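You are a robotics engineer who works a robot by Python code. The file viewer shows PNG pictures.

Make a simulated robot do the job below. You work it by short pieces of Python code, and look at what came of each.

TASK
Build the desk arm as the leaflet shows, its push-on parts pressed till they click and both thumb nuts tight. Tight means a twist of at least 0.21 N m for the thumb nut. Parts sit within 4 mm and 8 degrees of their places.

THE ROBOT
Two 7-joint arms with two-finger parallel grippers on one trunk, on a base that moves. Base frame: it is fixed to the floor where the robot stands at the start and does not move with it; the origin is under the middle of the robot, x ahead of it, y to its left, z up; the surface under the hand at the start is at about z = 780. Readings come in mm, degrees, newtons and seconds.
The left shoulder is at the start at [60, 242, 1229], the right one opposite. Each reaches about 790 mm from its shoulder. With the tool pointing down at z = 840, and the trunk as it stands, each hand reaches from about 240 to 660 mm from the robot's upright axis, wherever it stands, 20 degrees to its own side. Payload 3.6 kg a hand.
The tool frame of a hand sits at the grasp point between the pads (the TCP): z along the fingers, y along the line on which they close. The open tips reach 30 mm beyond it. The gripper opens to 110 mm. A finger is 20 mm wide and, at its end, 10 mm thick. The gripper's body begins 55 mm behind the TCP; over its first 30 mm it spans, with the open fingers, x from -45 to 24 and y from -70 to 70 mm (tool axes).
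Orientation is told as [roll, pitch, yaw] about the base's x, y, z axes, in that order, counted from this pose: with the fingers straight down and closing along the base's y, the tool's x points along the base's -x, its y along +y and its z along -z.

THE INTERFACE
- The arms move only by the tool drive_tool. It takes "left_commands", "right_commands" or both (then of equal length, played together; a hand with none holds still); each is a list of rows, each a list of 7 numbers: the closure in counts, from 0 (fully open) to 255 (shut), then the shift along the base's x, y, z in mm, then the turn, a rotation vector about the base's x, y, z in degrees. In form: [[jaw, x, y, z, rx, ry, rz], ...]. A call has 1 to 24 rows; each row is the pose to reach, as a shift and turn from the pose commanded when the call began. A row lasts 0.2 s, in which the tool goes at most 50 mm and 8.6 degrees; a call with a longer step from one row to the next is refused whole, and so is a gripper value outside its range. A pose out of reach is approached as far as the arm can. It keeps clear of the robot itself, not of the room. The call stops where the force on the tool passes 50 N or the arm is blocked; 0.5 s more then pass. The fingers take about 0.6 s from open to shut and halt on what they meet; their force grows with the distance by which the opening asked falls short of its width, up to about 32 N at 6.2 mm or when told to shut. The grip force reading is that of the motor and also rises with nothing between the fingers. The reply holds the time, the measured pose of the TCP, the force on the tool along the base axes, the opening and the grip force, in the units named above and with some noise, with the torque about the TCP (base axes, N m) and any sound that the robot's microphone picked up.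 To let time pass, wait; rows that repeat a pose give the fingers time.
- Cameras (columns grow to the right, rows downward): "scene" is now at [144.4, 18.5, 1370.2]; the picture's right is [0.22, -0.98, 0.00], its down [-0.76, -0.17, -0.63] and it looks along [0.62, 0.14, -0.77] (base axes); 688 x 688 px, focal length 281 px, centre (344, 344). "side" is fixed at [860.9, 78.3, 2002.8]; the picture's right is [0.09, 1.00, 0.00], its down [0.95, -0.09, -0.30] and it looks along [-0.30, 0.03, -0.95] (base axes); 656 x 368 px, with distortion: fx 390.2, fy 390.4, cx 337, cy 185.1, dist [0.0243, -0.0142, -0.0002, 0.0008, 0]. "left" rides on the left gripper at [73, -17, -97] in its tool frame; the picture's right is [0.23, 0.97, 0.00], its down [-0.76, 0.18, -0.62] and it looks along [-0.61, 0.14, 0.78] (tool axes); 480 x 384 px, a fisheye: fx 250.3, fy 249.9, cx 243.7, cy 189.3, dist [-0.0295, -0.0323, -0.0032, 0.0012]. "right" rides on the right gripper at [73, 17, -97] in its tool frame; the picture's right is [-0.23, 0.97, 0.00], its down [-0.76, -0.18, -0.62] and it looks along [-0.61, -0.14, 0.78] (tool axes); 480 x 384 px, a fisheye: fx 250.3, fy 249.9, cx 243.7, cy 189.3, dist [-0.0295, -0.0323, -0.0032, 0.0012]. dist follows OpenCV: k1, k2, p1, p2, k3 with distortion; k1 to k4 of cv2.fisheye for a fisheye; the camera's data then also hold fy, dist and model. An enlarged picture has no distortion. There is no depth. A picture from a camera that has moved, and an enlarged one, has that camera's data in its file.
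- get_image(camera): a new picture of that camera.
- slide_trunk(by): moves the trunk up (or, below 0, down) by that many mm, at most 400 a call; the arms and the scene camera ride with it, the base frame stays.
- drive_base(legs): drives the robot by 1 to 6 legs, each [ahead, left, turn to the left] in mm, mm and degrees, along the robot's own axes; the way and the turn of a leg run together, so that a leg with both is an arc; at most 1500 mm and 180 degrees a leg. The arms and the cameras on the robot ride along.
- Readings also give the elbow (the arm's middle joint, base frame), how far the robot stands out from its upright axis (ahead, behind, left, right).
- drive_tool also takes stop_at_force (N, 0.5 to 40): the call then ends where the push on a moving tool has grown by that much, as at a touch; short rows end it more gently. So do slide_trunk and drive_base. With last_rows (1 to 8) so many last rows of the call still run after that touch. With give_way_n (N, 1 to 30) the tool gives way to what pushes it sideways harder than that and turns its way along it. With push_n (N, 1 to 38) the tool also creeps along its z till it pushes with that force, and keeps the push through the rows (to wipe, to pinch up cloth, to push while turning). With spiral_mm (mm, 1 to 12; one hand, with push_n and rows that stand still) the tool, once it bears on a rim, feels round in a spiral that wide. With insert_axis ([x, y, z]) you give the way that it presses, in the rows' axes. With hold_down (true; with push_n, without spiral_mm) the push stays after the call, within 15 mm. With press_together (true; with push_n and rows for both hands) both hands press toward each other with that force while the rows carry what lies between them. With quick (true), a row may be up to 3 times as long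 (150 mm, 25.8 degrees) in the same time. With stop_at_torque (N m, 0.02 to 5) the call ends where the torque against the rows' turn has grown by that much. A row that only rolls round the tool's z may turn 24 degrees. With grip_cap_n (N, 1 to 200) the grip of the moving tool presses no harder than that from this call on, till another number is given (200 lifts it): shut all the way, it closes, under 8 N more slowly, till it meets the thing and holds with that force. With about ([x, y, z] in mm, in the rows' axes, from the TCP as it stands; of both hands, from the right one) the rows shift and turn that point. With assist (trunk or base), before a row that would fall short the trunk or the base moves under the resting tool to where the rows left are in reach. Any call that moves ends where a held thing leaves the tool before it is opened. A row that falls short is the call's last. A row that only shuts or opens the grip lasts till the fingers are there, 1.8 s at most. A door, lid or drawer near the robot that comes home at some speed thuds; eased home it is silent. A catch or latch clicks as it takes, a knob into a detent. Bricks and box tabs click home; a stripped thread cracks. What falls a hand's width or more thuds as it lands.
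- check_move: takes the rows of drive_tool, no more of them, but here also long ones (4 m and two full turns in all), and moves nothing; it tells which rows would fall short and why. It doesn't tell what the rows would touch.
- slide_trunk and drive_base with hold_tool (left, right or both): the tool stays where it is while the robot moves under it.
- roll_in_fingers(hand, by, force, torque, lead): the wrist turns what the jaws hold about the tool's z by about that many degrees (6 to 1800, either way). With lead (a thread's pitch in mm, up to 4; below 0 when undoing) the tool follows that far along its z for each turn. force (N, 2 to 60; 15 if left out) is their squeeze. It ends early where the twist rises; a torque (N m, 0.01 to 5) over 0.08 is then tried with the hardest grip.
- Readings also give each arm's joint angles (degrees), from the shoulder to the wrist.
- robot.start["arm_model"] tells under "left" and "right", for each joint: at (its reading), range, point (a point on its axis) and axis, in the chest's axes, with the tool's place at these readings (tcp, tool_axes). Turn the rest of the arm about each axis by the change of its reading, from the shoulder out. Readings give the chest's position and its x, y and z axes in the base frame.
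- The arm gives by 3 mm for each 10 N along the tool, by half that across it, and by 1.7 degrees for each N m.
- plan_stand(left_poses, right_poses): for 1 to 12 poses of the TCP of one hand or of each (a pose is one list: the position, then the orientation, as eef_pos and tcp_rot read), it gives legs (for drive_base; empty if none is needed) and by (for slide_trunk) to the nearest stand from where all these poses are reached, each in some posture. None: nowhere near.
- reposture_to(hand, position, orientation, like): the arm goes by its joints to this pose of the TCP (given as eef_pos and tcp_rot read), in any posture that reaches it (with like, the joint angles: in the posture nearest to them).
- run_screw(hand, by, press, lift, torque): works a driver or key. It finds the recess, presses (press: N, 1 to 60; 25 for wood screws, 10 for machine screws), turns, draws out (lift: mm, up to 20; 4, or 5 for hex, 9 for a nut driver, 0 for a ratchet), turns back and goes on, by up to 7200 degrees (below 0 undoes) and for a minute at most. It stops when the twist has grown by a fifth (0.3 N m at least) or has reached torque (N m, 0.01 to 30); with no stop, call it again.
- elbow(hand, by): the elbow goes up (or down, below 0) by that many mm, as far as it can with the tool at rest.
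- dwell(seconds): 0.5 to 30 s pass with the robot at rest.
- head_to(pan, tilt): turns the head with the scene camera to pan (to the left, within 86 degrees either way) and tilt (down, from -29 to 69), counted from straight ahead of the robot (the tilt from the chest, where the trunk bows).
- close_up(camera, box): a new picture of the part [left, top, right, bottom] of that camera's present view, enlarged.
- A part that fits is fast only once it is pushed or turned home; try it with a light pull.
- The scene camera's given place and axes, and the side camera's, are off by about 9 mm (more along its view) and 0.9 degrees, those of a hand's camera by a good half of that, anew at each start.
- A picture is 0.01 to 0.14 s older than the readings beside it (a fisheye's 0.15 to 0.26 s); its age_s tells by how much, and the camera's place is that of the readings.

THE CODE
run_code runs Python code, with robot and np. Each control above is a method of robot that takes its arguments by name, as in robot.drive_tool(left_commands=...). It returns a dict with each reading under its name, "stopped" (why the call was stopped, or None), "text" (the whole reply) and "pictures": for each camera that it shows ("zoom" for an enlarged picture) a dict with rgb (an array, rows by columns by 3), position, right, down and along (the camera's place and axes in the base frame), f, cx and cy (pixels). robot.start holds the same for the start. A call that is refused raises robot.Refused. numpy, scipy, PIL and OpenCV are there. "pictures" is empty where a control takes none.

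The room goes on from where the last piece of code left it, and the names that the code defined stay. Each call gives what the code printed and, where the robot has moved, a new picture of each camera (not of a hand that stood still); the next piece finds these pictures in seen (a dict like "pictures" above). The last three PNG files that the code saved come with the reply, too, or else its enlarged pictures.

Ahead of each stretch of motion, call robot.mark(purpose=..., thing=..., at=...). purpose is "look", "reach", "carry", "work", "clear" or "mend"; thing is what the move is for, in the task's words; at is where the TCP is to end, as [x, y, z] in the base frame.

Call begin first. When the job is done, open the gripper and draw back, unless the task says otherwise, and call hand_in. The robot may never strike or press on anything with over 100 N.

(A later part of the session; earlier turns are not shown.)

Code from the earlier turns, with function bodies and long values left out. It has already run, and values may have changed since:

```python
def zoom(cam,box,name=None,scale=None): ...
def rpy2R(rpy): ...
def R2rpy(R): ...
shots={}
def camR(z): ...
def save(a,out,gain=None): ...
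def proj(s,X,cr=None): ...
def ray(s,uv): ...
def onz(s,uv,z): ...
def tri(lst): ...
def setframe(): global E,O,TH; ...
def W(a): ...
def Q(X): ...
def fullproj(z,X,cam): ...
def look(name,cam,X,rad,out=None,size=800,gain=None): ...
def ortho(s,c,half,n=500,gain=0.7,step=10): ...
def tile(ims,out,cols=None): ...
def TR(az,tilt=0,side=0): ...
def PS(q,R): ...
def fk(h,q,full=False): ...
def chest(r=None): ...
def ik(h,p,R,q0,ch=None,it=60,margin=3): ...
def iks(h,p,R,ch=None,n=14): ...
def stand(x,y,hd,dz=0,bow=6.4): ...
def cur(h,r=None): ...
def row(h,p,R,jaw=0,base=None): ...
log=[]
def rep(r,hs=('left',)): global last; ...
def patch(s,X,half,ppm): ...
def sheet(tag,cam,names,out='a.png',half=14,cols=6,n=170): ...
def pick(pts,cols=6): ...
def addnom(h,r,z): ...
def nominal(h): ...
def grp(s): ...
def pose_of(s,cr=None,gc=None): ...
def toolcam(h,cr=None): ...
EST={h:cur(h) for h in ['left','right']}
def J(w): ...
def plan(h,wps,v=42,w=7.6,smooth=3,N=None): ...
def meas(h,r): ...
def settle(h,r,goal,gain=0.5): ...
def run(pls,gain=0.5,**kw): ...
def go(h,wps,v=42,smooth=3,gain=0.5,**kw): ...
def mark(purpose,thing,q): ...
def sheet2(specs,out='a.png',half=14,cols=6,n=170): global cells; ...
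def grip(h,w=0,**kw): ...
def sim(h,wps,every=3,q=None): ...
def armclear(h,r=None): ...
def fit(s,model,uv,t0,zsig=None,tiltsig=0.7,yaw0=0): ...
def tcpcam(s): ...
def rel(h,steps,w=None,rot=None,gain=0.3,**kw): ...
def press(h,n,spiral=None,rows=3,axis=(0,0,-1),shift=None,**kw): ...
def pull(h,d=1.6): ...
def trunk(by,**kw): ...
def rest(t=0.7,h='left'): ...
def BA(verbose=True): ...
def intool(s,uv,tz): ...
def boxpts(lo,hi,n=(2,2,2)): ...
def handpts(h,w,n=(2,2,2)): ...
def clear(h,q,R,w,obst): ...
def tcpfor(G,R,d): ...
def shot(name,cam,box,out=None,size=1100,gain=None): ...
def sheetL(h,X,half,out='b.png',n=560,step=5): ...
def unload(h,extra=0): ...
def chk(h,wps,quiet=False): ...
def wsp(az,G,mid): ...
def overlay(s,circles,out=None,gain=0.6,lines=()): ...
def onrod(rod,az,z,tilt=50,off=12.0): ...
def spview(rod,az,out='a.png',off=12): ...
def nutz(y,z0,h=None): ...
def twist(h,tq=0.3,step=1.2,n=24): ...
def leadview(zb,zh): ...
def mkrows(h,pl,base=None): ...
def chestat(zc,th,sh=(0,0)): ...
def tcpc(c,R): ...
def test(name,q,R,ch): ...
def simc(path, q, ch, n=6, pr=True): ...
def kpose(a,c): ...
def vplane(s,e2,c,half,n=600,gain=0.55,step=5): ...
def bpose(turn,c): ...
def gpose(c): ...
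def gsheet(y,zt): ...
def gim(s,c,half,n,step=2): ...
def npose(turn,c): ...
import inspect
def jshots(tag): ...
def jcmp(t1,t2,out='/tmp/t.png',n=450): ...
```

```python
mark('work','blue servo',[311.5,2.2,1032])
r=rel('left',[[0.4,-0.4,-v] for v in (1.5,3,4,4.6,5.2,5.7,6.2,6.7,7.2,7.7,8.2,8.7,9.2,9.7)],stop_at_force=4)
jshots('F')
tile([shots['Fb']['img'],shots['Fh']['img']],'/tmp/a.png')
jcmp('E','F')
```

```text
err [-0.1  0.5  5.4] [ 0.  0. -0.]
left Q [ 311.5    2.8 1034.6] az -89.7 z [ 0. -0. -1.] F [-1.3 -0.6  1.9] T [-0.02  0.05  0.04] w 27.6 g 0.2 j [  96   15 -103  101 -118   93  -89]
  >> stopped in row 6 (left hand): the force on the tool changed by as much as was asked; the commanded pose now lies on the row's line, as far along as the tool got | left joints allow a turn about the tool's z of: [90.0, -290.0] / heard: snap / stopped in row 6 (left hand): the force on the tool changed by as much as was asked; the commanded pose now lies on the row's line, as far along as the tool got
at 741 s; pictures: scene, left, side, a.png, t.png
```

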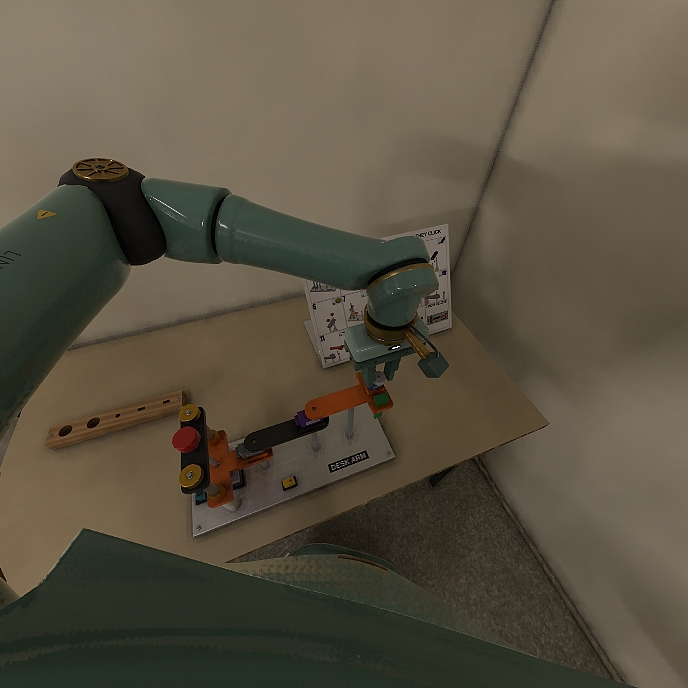

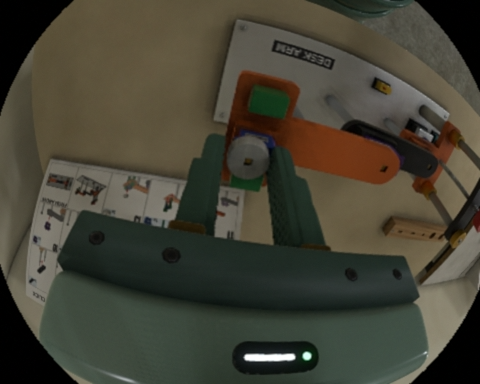

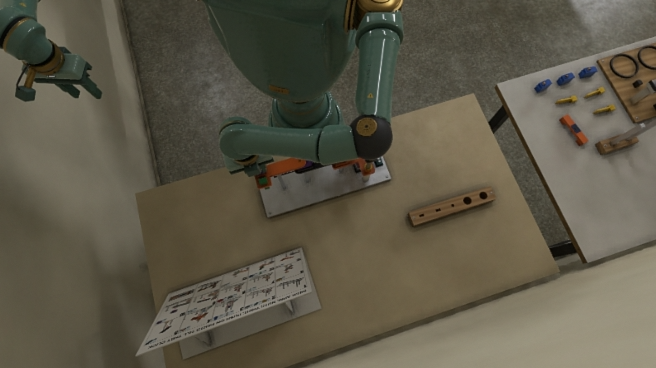

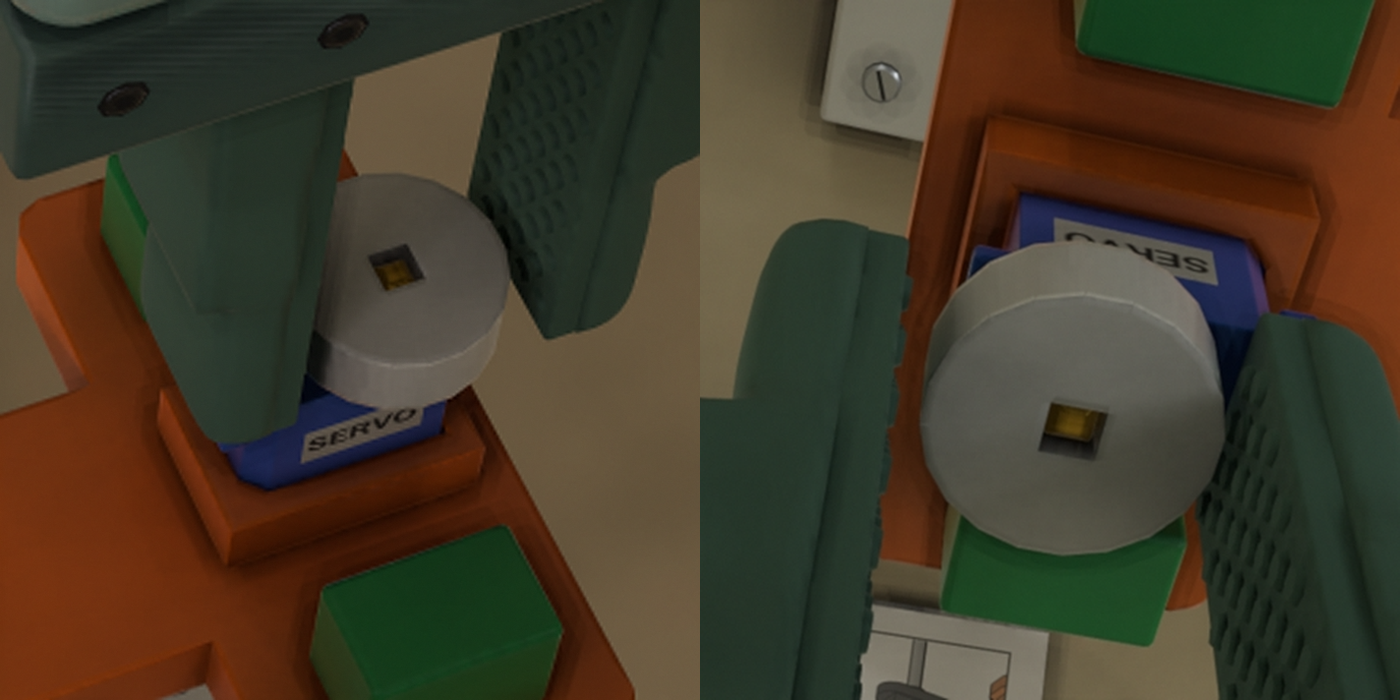

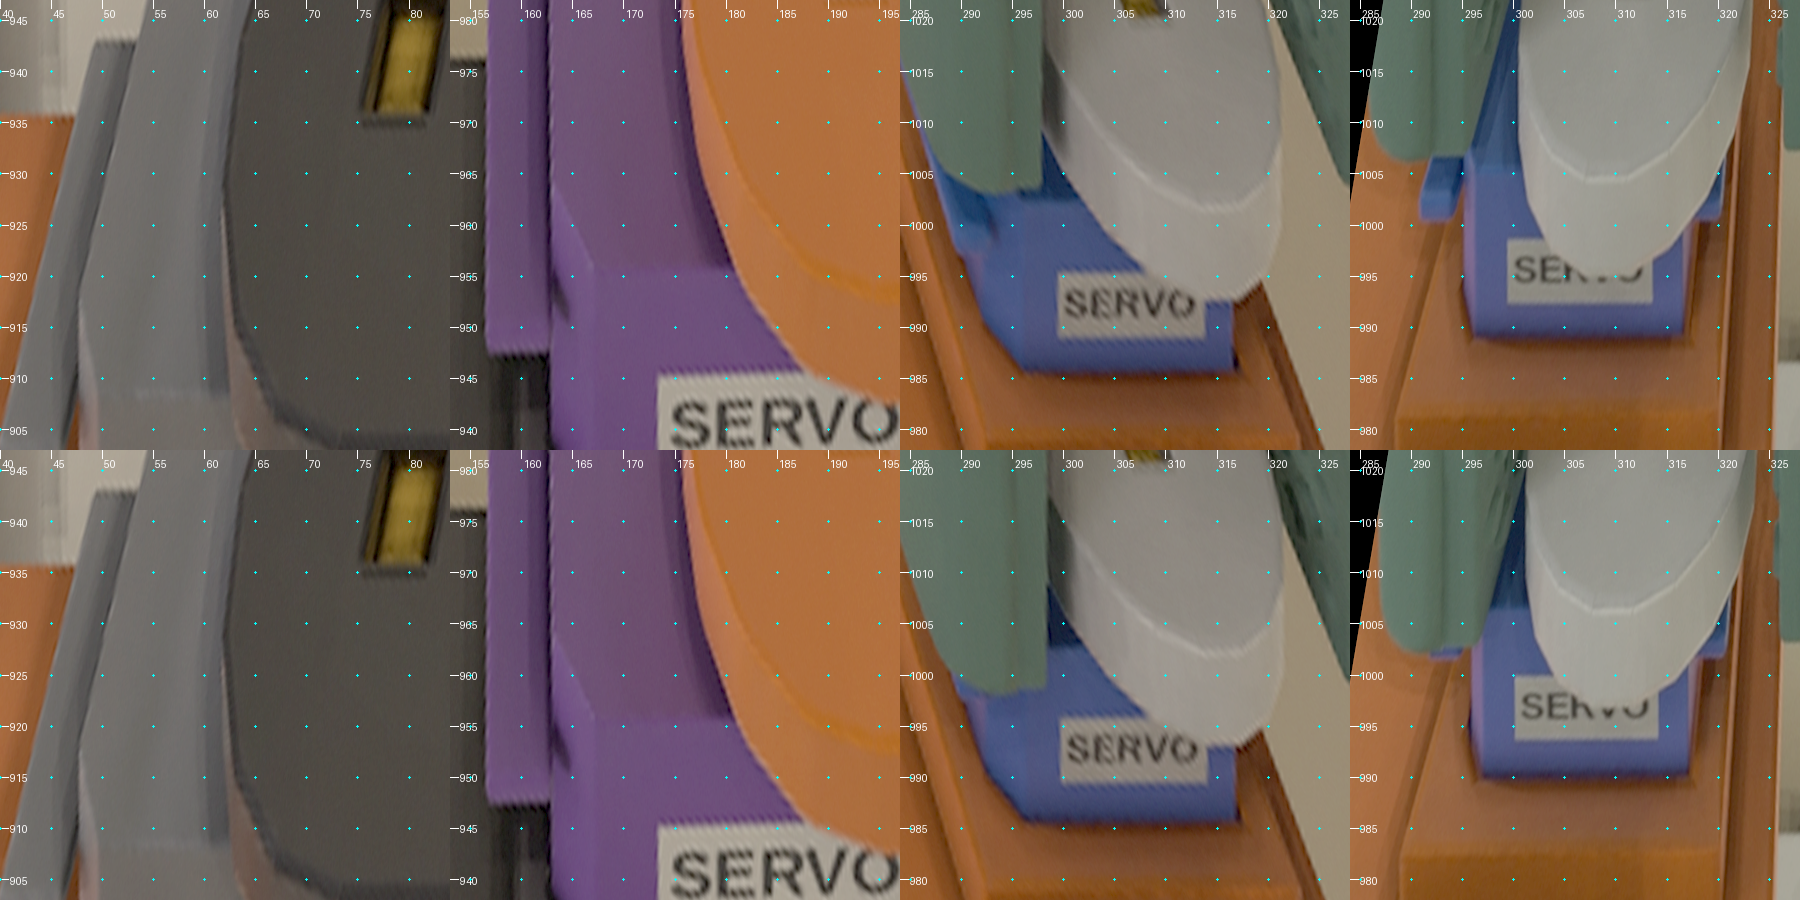

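```python
for i,l in enumerate(log):
    if l.get('heard'):
        print(i,l['time_s'],repr(l['heard']),'L',Q(np.array(l['left_eef_pos'])).round(0),'F',l['left_contact_force'],'w',l['left_width'],'R',Q(np.array(l['right_eef_pos'])).round(0))
```

```text
9 22.7 'snap' L [110. -50. 833.] F [1.1, 0.7, 1.4] w 21.0 R [ 557.   21. 1200.]
24 50.8 'snap' L [-57.  -1. 830.] F [-0.8, -0.1, 1.4] w 16.5 R [ 556.   22. 1249.]
58 115.3 'snap' L [-13.   1. 873.] F [-0.6, -2.2, 2.3] w 17.1 R [ 557.   21. 1248.]
169 509.1 'snap' L [ 69.   2. 934.] F [-0.3, -3.2, -2.8] w 18.8 R [ 559.  -68. 1221.]
185 541.3 'snap' L [  -6.   10. 1036.] F [-0.3, -0.2, 13.7] w 32.9 R [ 629. -241. 1220.]
198 567.9 'snap' L [ 87.   0. 952.] F [1.1, 1.2, 1.9] w 32.7 R [ 628. -240. 1221.]
208 584.9 'snap' L [181.  -1. 982.] F [-0.6, -2.1, 0.1] w 19.0 R [ 629. -240. 1221.]
219 602.9 'snap' L [ 202.    0. 1000.] F [-0.8, 1.3, 1.7] w 33.1 R [ 628. -241. 1101.]
220 603.8 'pop' L [ 202.   -1. 1003.] F [-0.8, -0.2, -1.1] w 33.1 R [ 629. -240. 1100.]
234 623.4 'snap' L [166.  -1. 981.] F [-1.9, 0.8, 0.4] w 19.0 R [ 627. -240. 1101.]
245 642.1 'snap' L [ 312.   -0. 1022.] F [1.5, 0.1, 1.8] w 11.0 R [ 628. -239. 1101.]
258 665.3 'pop, pop' L [ 306.   28. 1009.] F [0.9, -2.3, 8.6] w 20.9 R [ 629. -239. 1101.]
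268 678.3 'snap' L [165.  -2. 980.] F [-2.0, 1.4, 14.0] w 19.2 R [ 628. -240. 1205.]
276 694.3 'snap' L [ 47.  -0. 952.] F [-0.5, 0.8, 0.2] w 0.2 R [ 628. -239. 1206.]
293 732.5 'snap, pop' L [ 312.    3. 1039.] F [-1.1, 0.7, 1.9] w 22.8 R [ 628. -239. 1206.]
299 741.3 'snap' L [ 311.    3. 1035.] F [-0.9, 1.1, 1.9] w 27.6 R [ 628. -239. 1206.]
at 741 s; pictures: none, as the robot has not moved
```

```python
R=EST['left'][1]; q=Q(EST['left'][0])
w25=[((q[0],q[1],1041),R,33,7),((q[0],q[1],1072),R,50,20),((285,20,1115),TR(-82,0),80,38),((120,130,1150),TR(-55,0),100)]
chk('left',w25)
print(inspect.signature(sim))
try: print(sim('left',w25))
except Exception as e: print('sim',e)
for p_,R_,j_ in plan('left',w25): print(Q(p_).round(1),round(j_))
```

```text
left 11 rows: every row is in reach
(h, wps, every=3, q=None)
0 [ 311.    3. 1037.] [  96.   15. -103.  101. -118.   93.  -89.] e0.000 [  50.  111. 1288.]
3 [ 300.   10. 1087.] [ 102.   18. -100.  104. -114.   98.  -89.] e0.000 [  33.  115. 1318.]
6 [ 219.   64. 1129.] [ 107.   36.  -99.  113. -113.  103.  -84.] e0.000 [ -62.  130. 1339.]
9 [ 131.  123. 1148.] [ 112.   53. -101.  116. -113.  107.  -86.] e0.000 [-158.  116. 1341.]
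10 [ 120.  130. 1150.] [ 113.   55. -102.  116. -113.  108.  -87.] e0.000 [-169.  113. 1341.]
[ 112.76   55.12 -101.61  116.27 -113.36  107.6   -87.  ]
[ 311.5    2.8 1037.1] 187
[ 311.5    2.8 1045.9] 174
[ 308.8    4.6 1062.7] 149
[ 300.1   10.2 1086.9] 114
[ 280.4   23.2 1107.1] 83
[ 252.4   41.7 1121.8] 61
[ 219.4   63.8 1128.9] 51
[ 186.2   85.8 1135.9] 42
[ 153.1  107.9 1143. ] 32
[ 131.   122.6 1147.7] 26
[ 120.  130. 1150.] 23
at 741 s; pictures: scene, side
```

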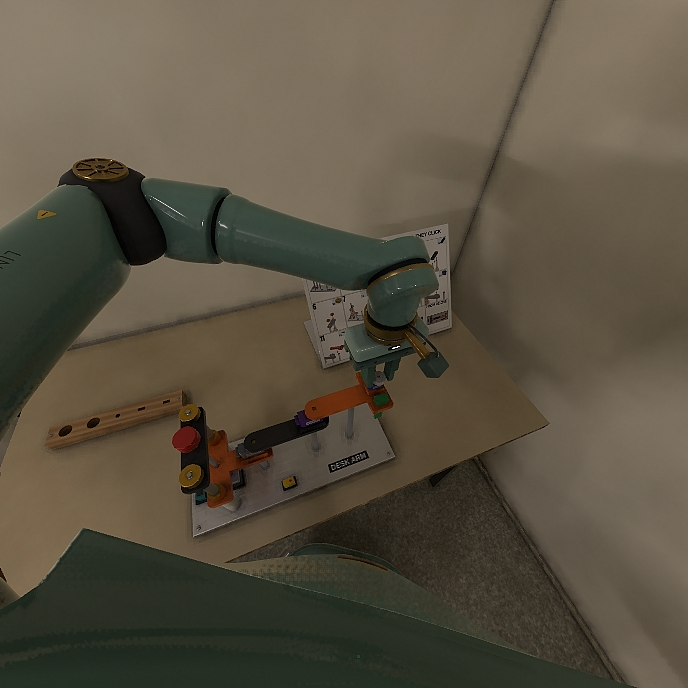

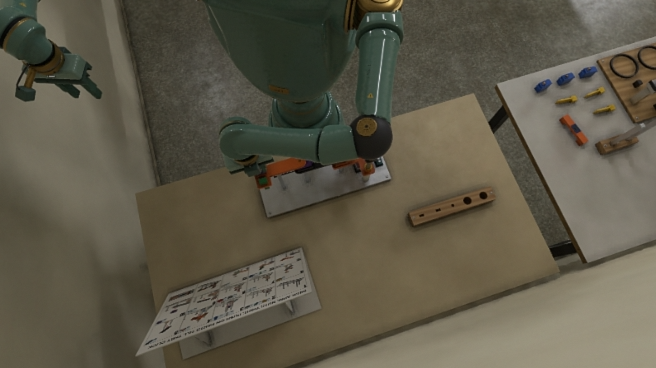

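```python
w25=[((q[0]-0.8,q[1],1038),R,38,2.2),((q[0]-0.8,q[1],1072),R,54,18),((285,20,1115),TR(-82,0),80,38),((120,130,1150),TR(-55,0),100)]
mark('clear','white pinion',[120,130,1150])
r=go('left',w25)
look('z1','scene',W([150,0,920]),210,'/tmp/a.png',1300)
look('z2','scene',W([305,0,985]),60,'/tmp/b.png',900)
look('z3','side',W([150,0,900]),260,'/tmp/c.png',1300)
```

```text
err [ 1.  -1.4 -0.6] [ 0.1  0.2 -0.1]
left Q [ 121.   128.6 1149.4] az -55.1 z [-0.  0. -1.] F [-0.5  0.3  0.9] T [ 0.01 -0.01  0.02] w 99.8 g 0.1 j [ 114   55 -102  117 -113  107  -87]
  >> None | left joints allow a turn about the tool's z of: [90.0, -290.0]
at 745 s; pictures: scene, left, side, a.png, b.png, c.png
```

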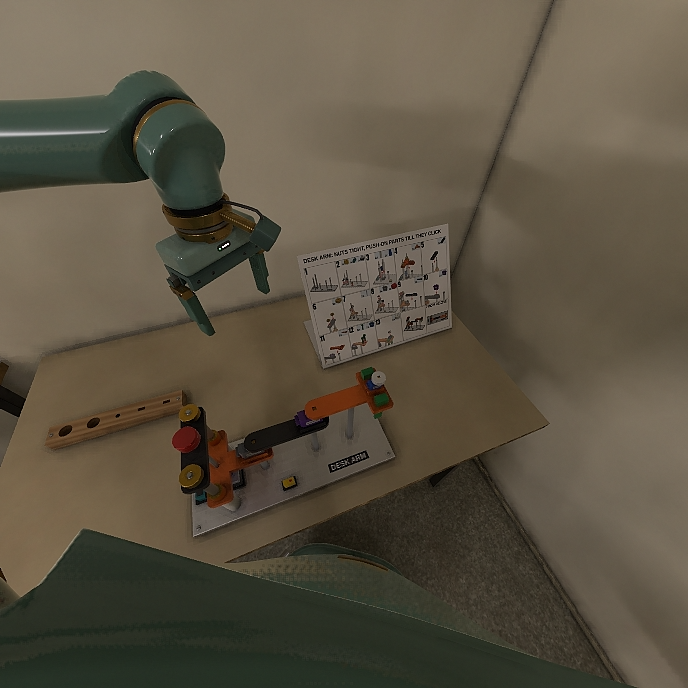

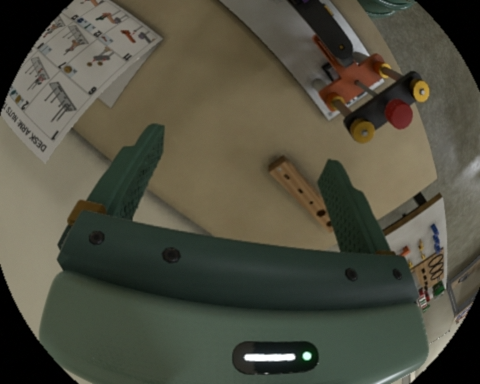

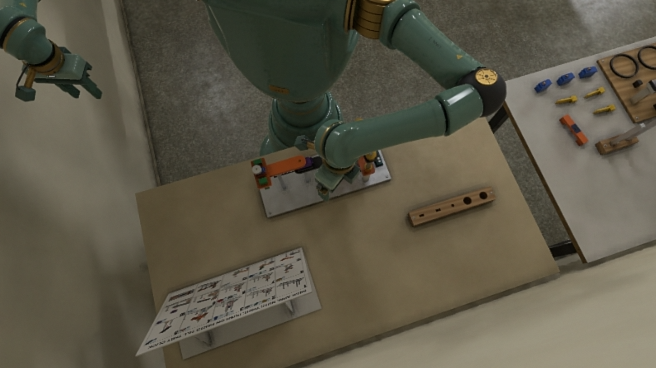

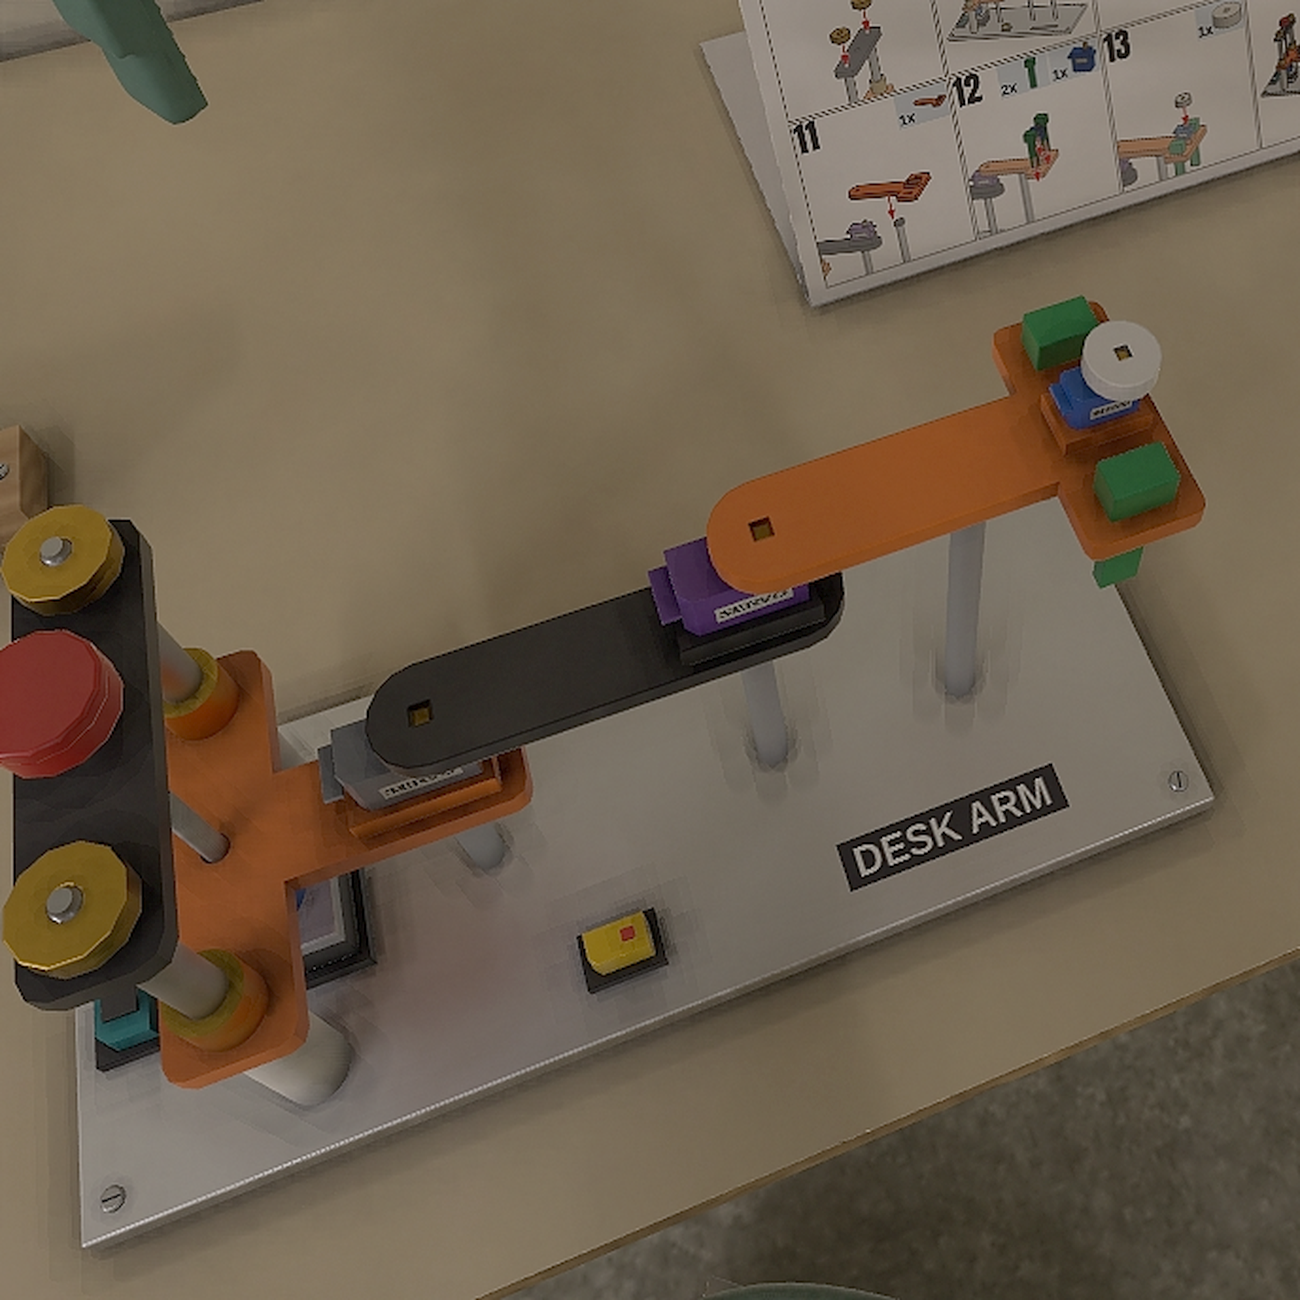

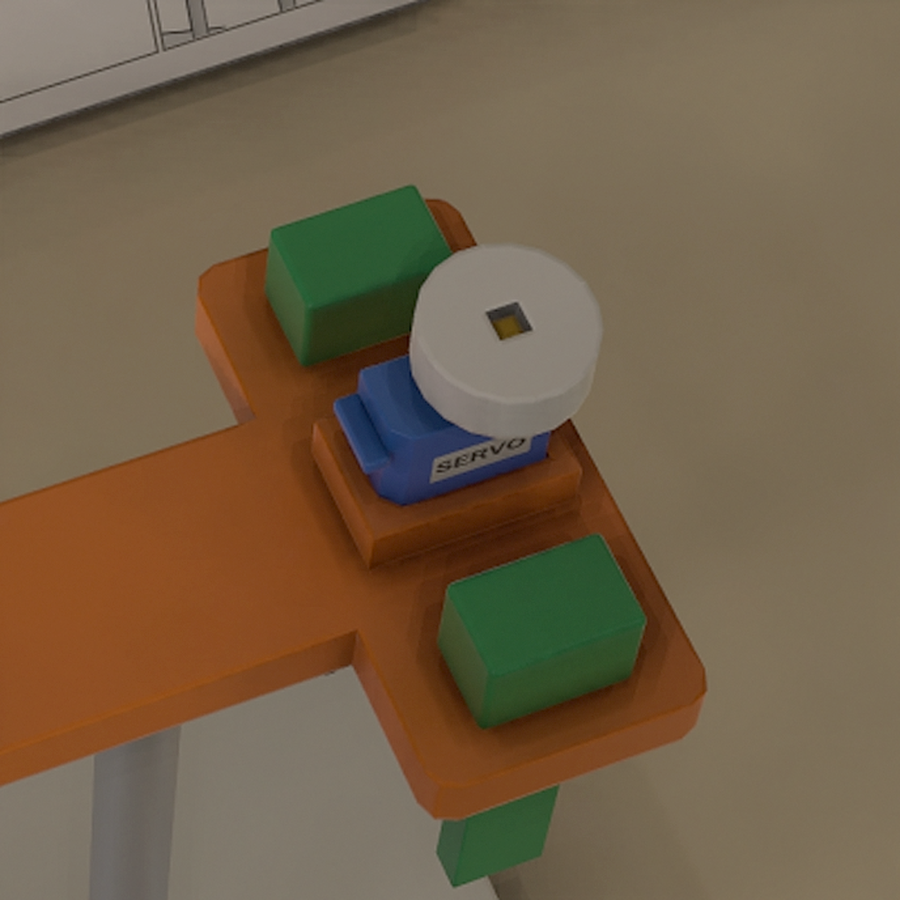

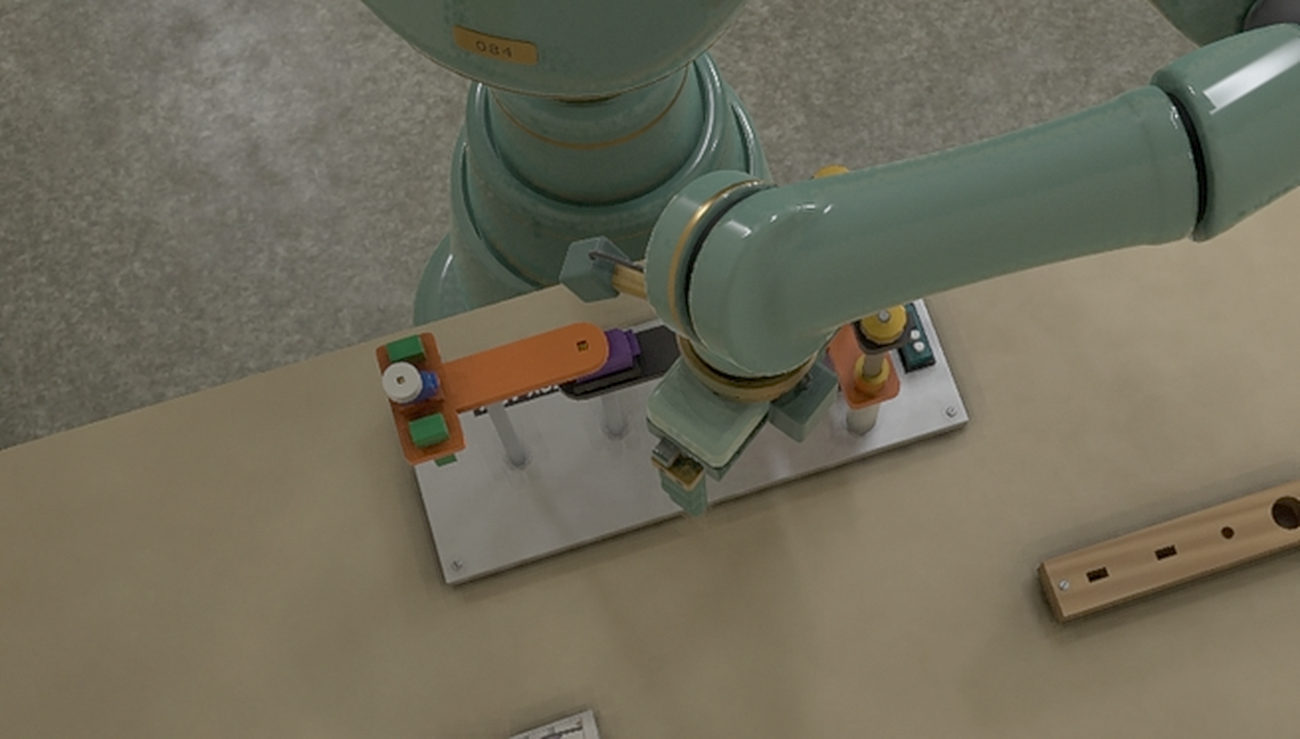

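```python
shot('L1','scene',[295,222,457,372],'/tmp/a.png',1300)
shot('L2','scene',[372,292,457,352],'/tmp/b.png',1100)
look('z4','left',W([10,0,900]),110,'/tmp/c.png',1000)
```

```text
at 745 s; pictures: a.png, b.png, c.png
```

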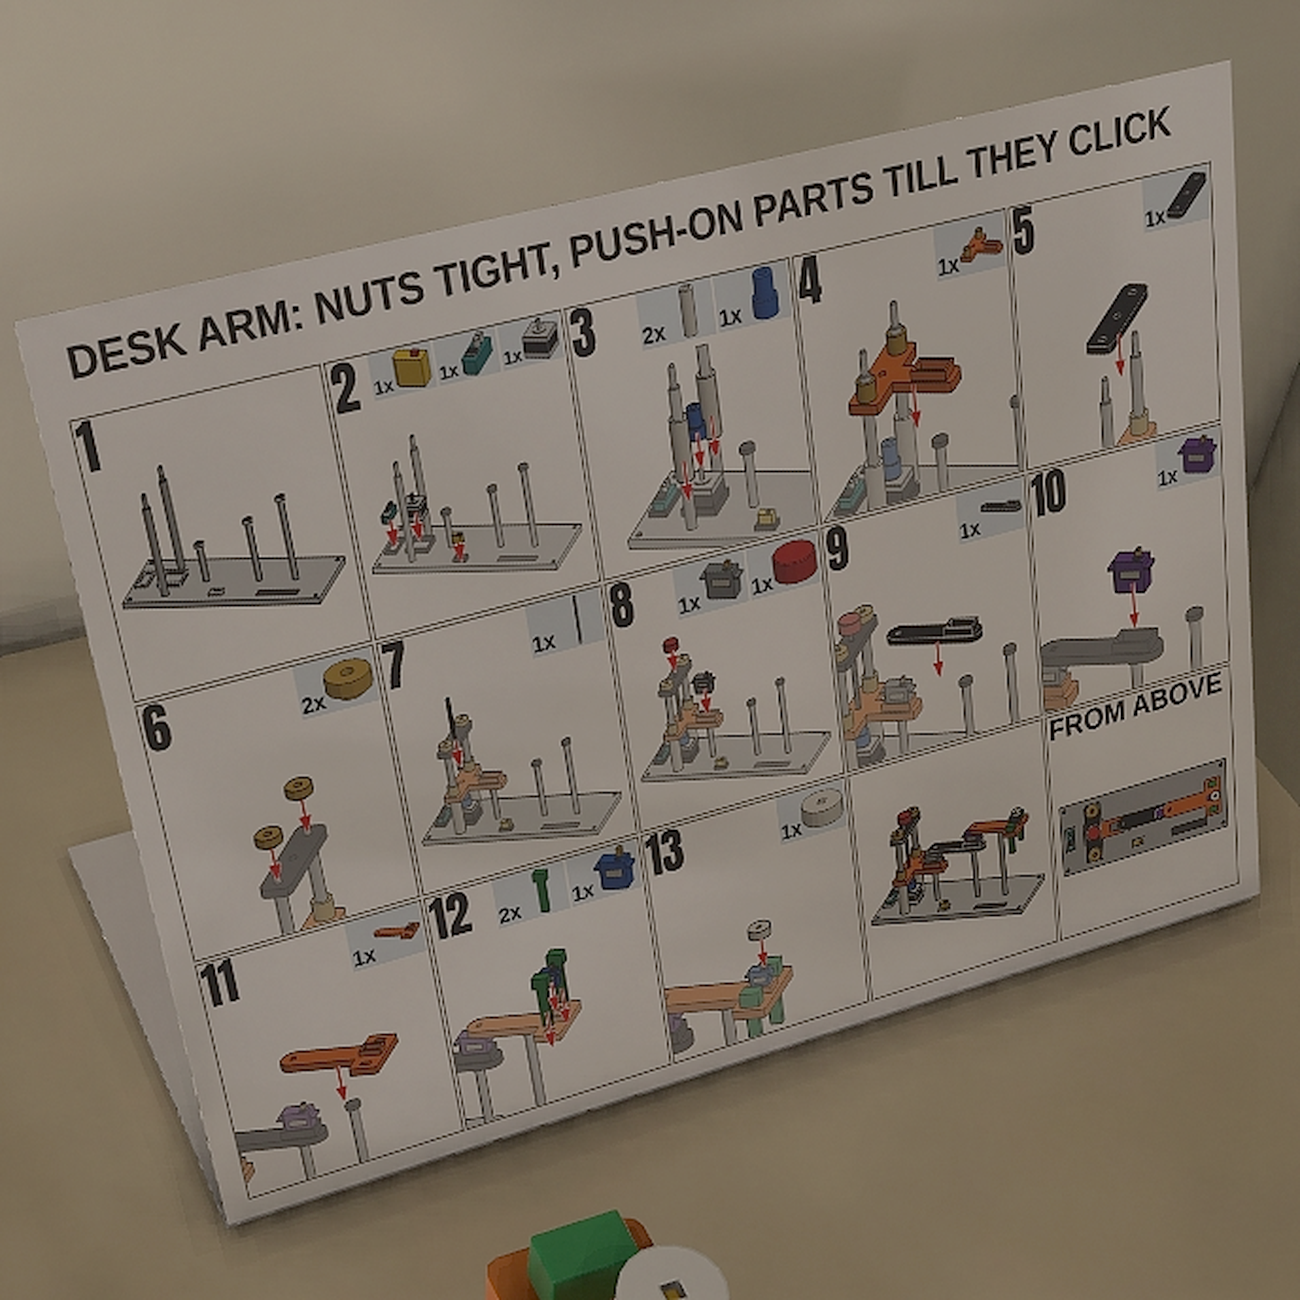

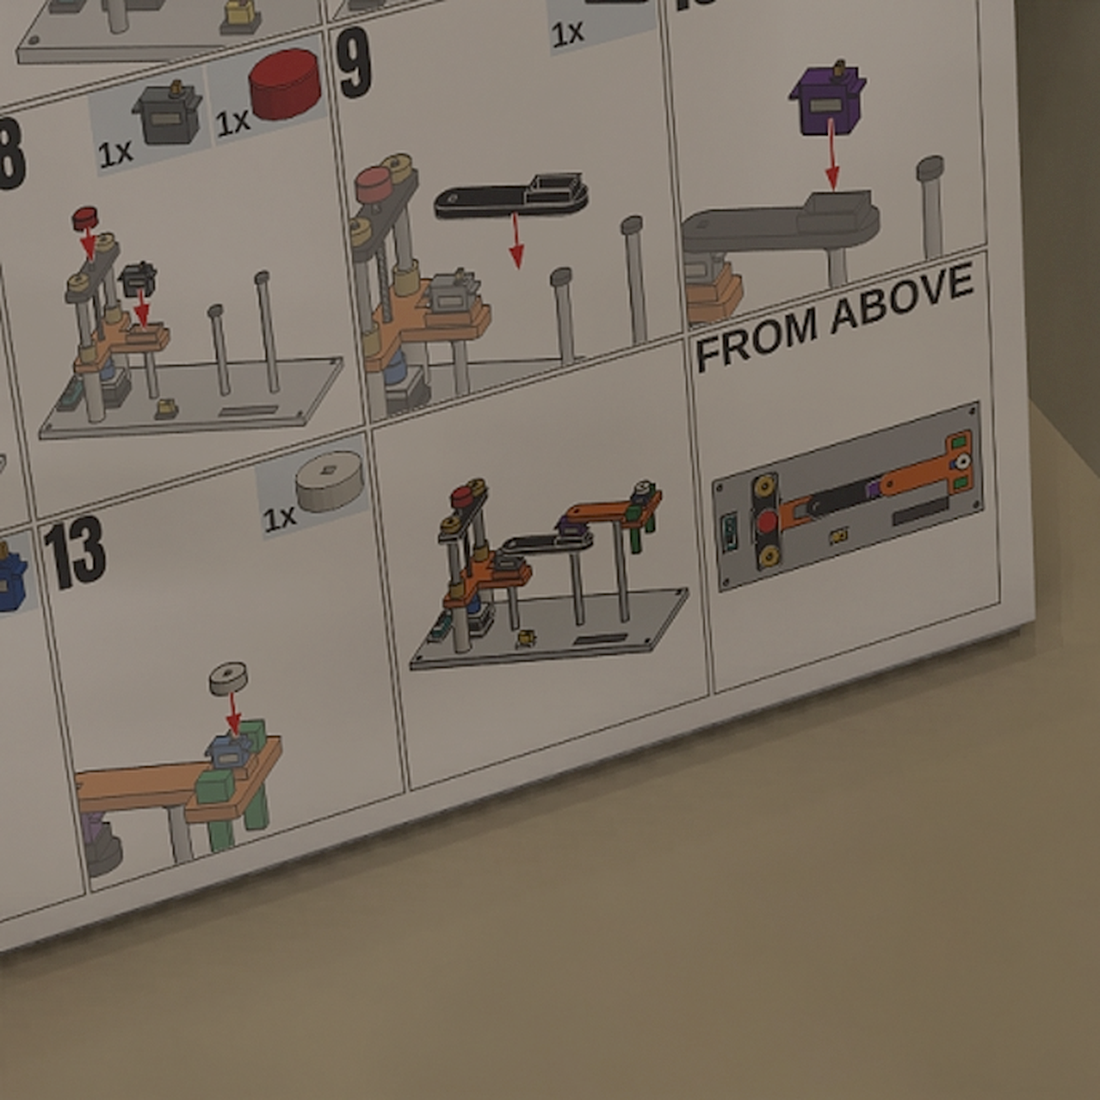

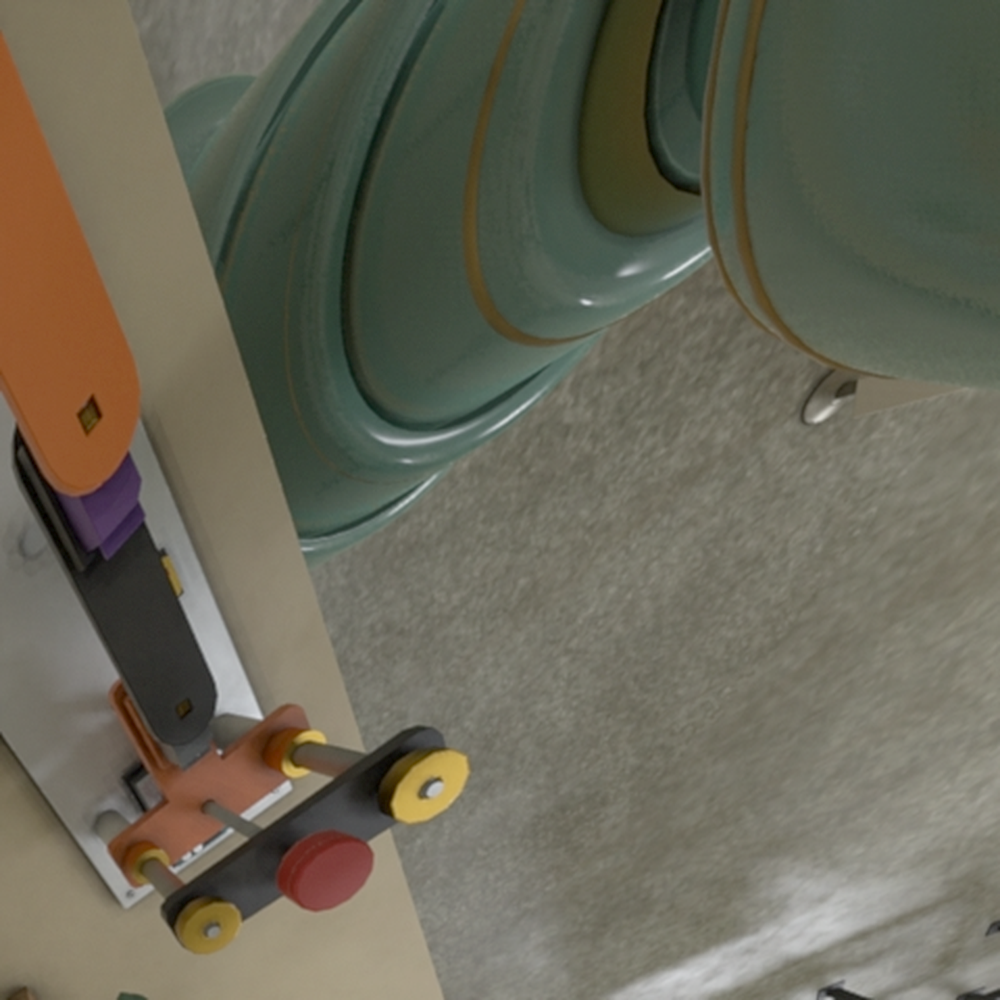

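Request:
hand_in()

```text
Handed in.
```

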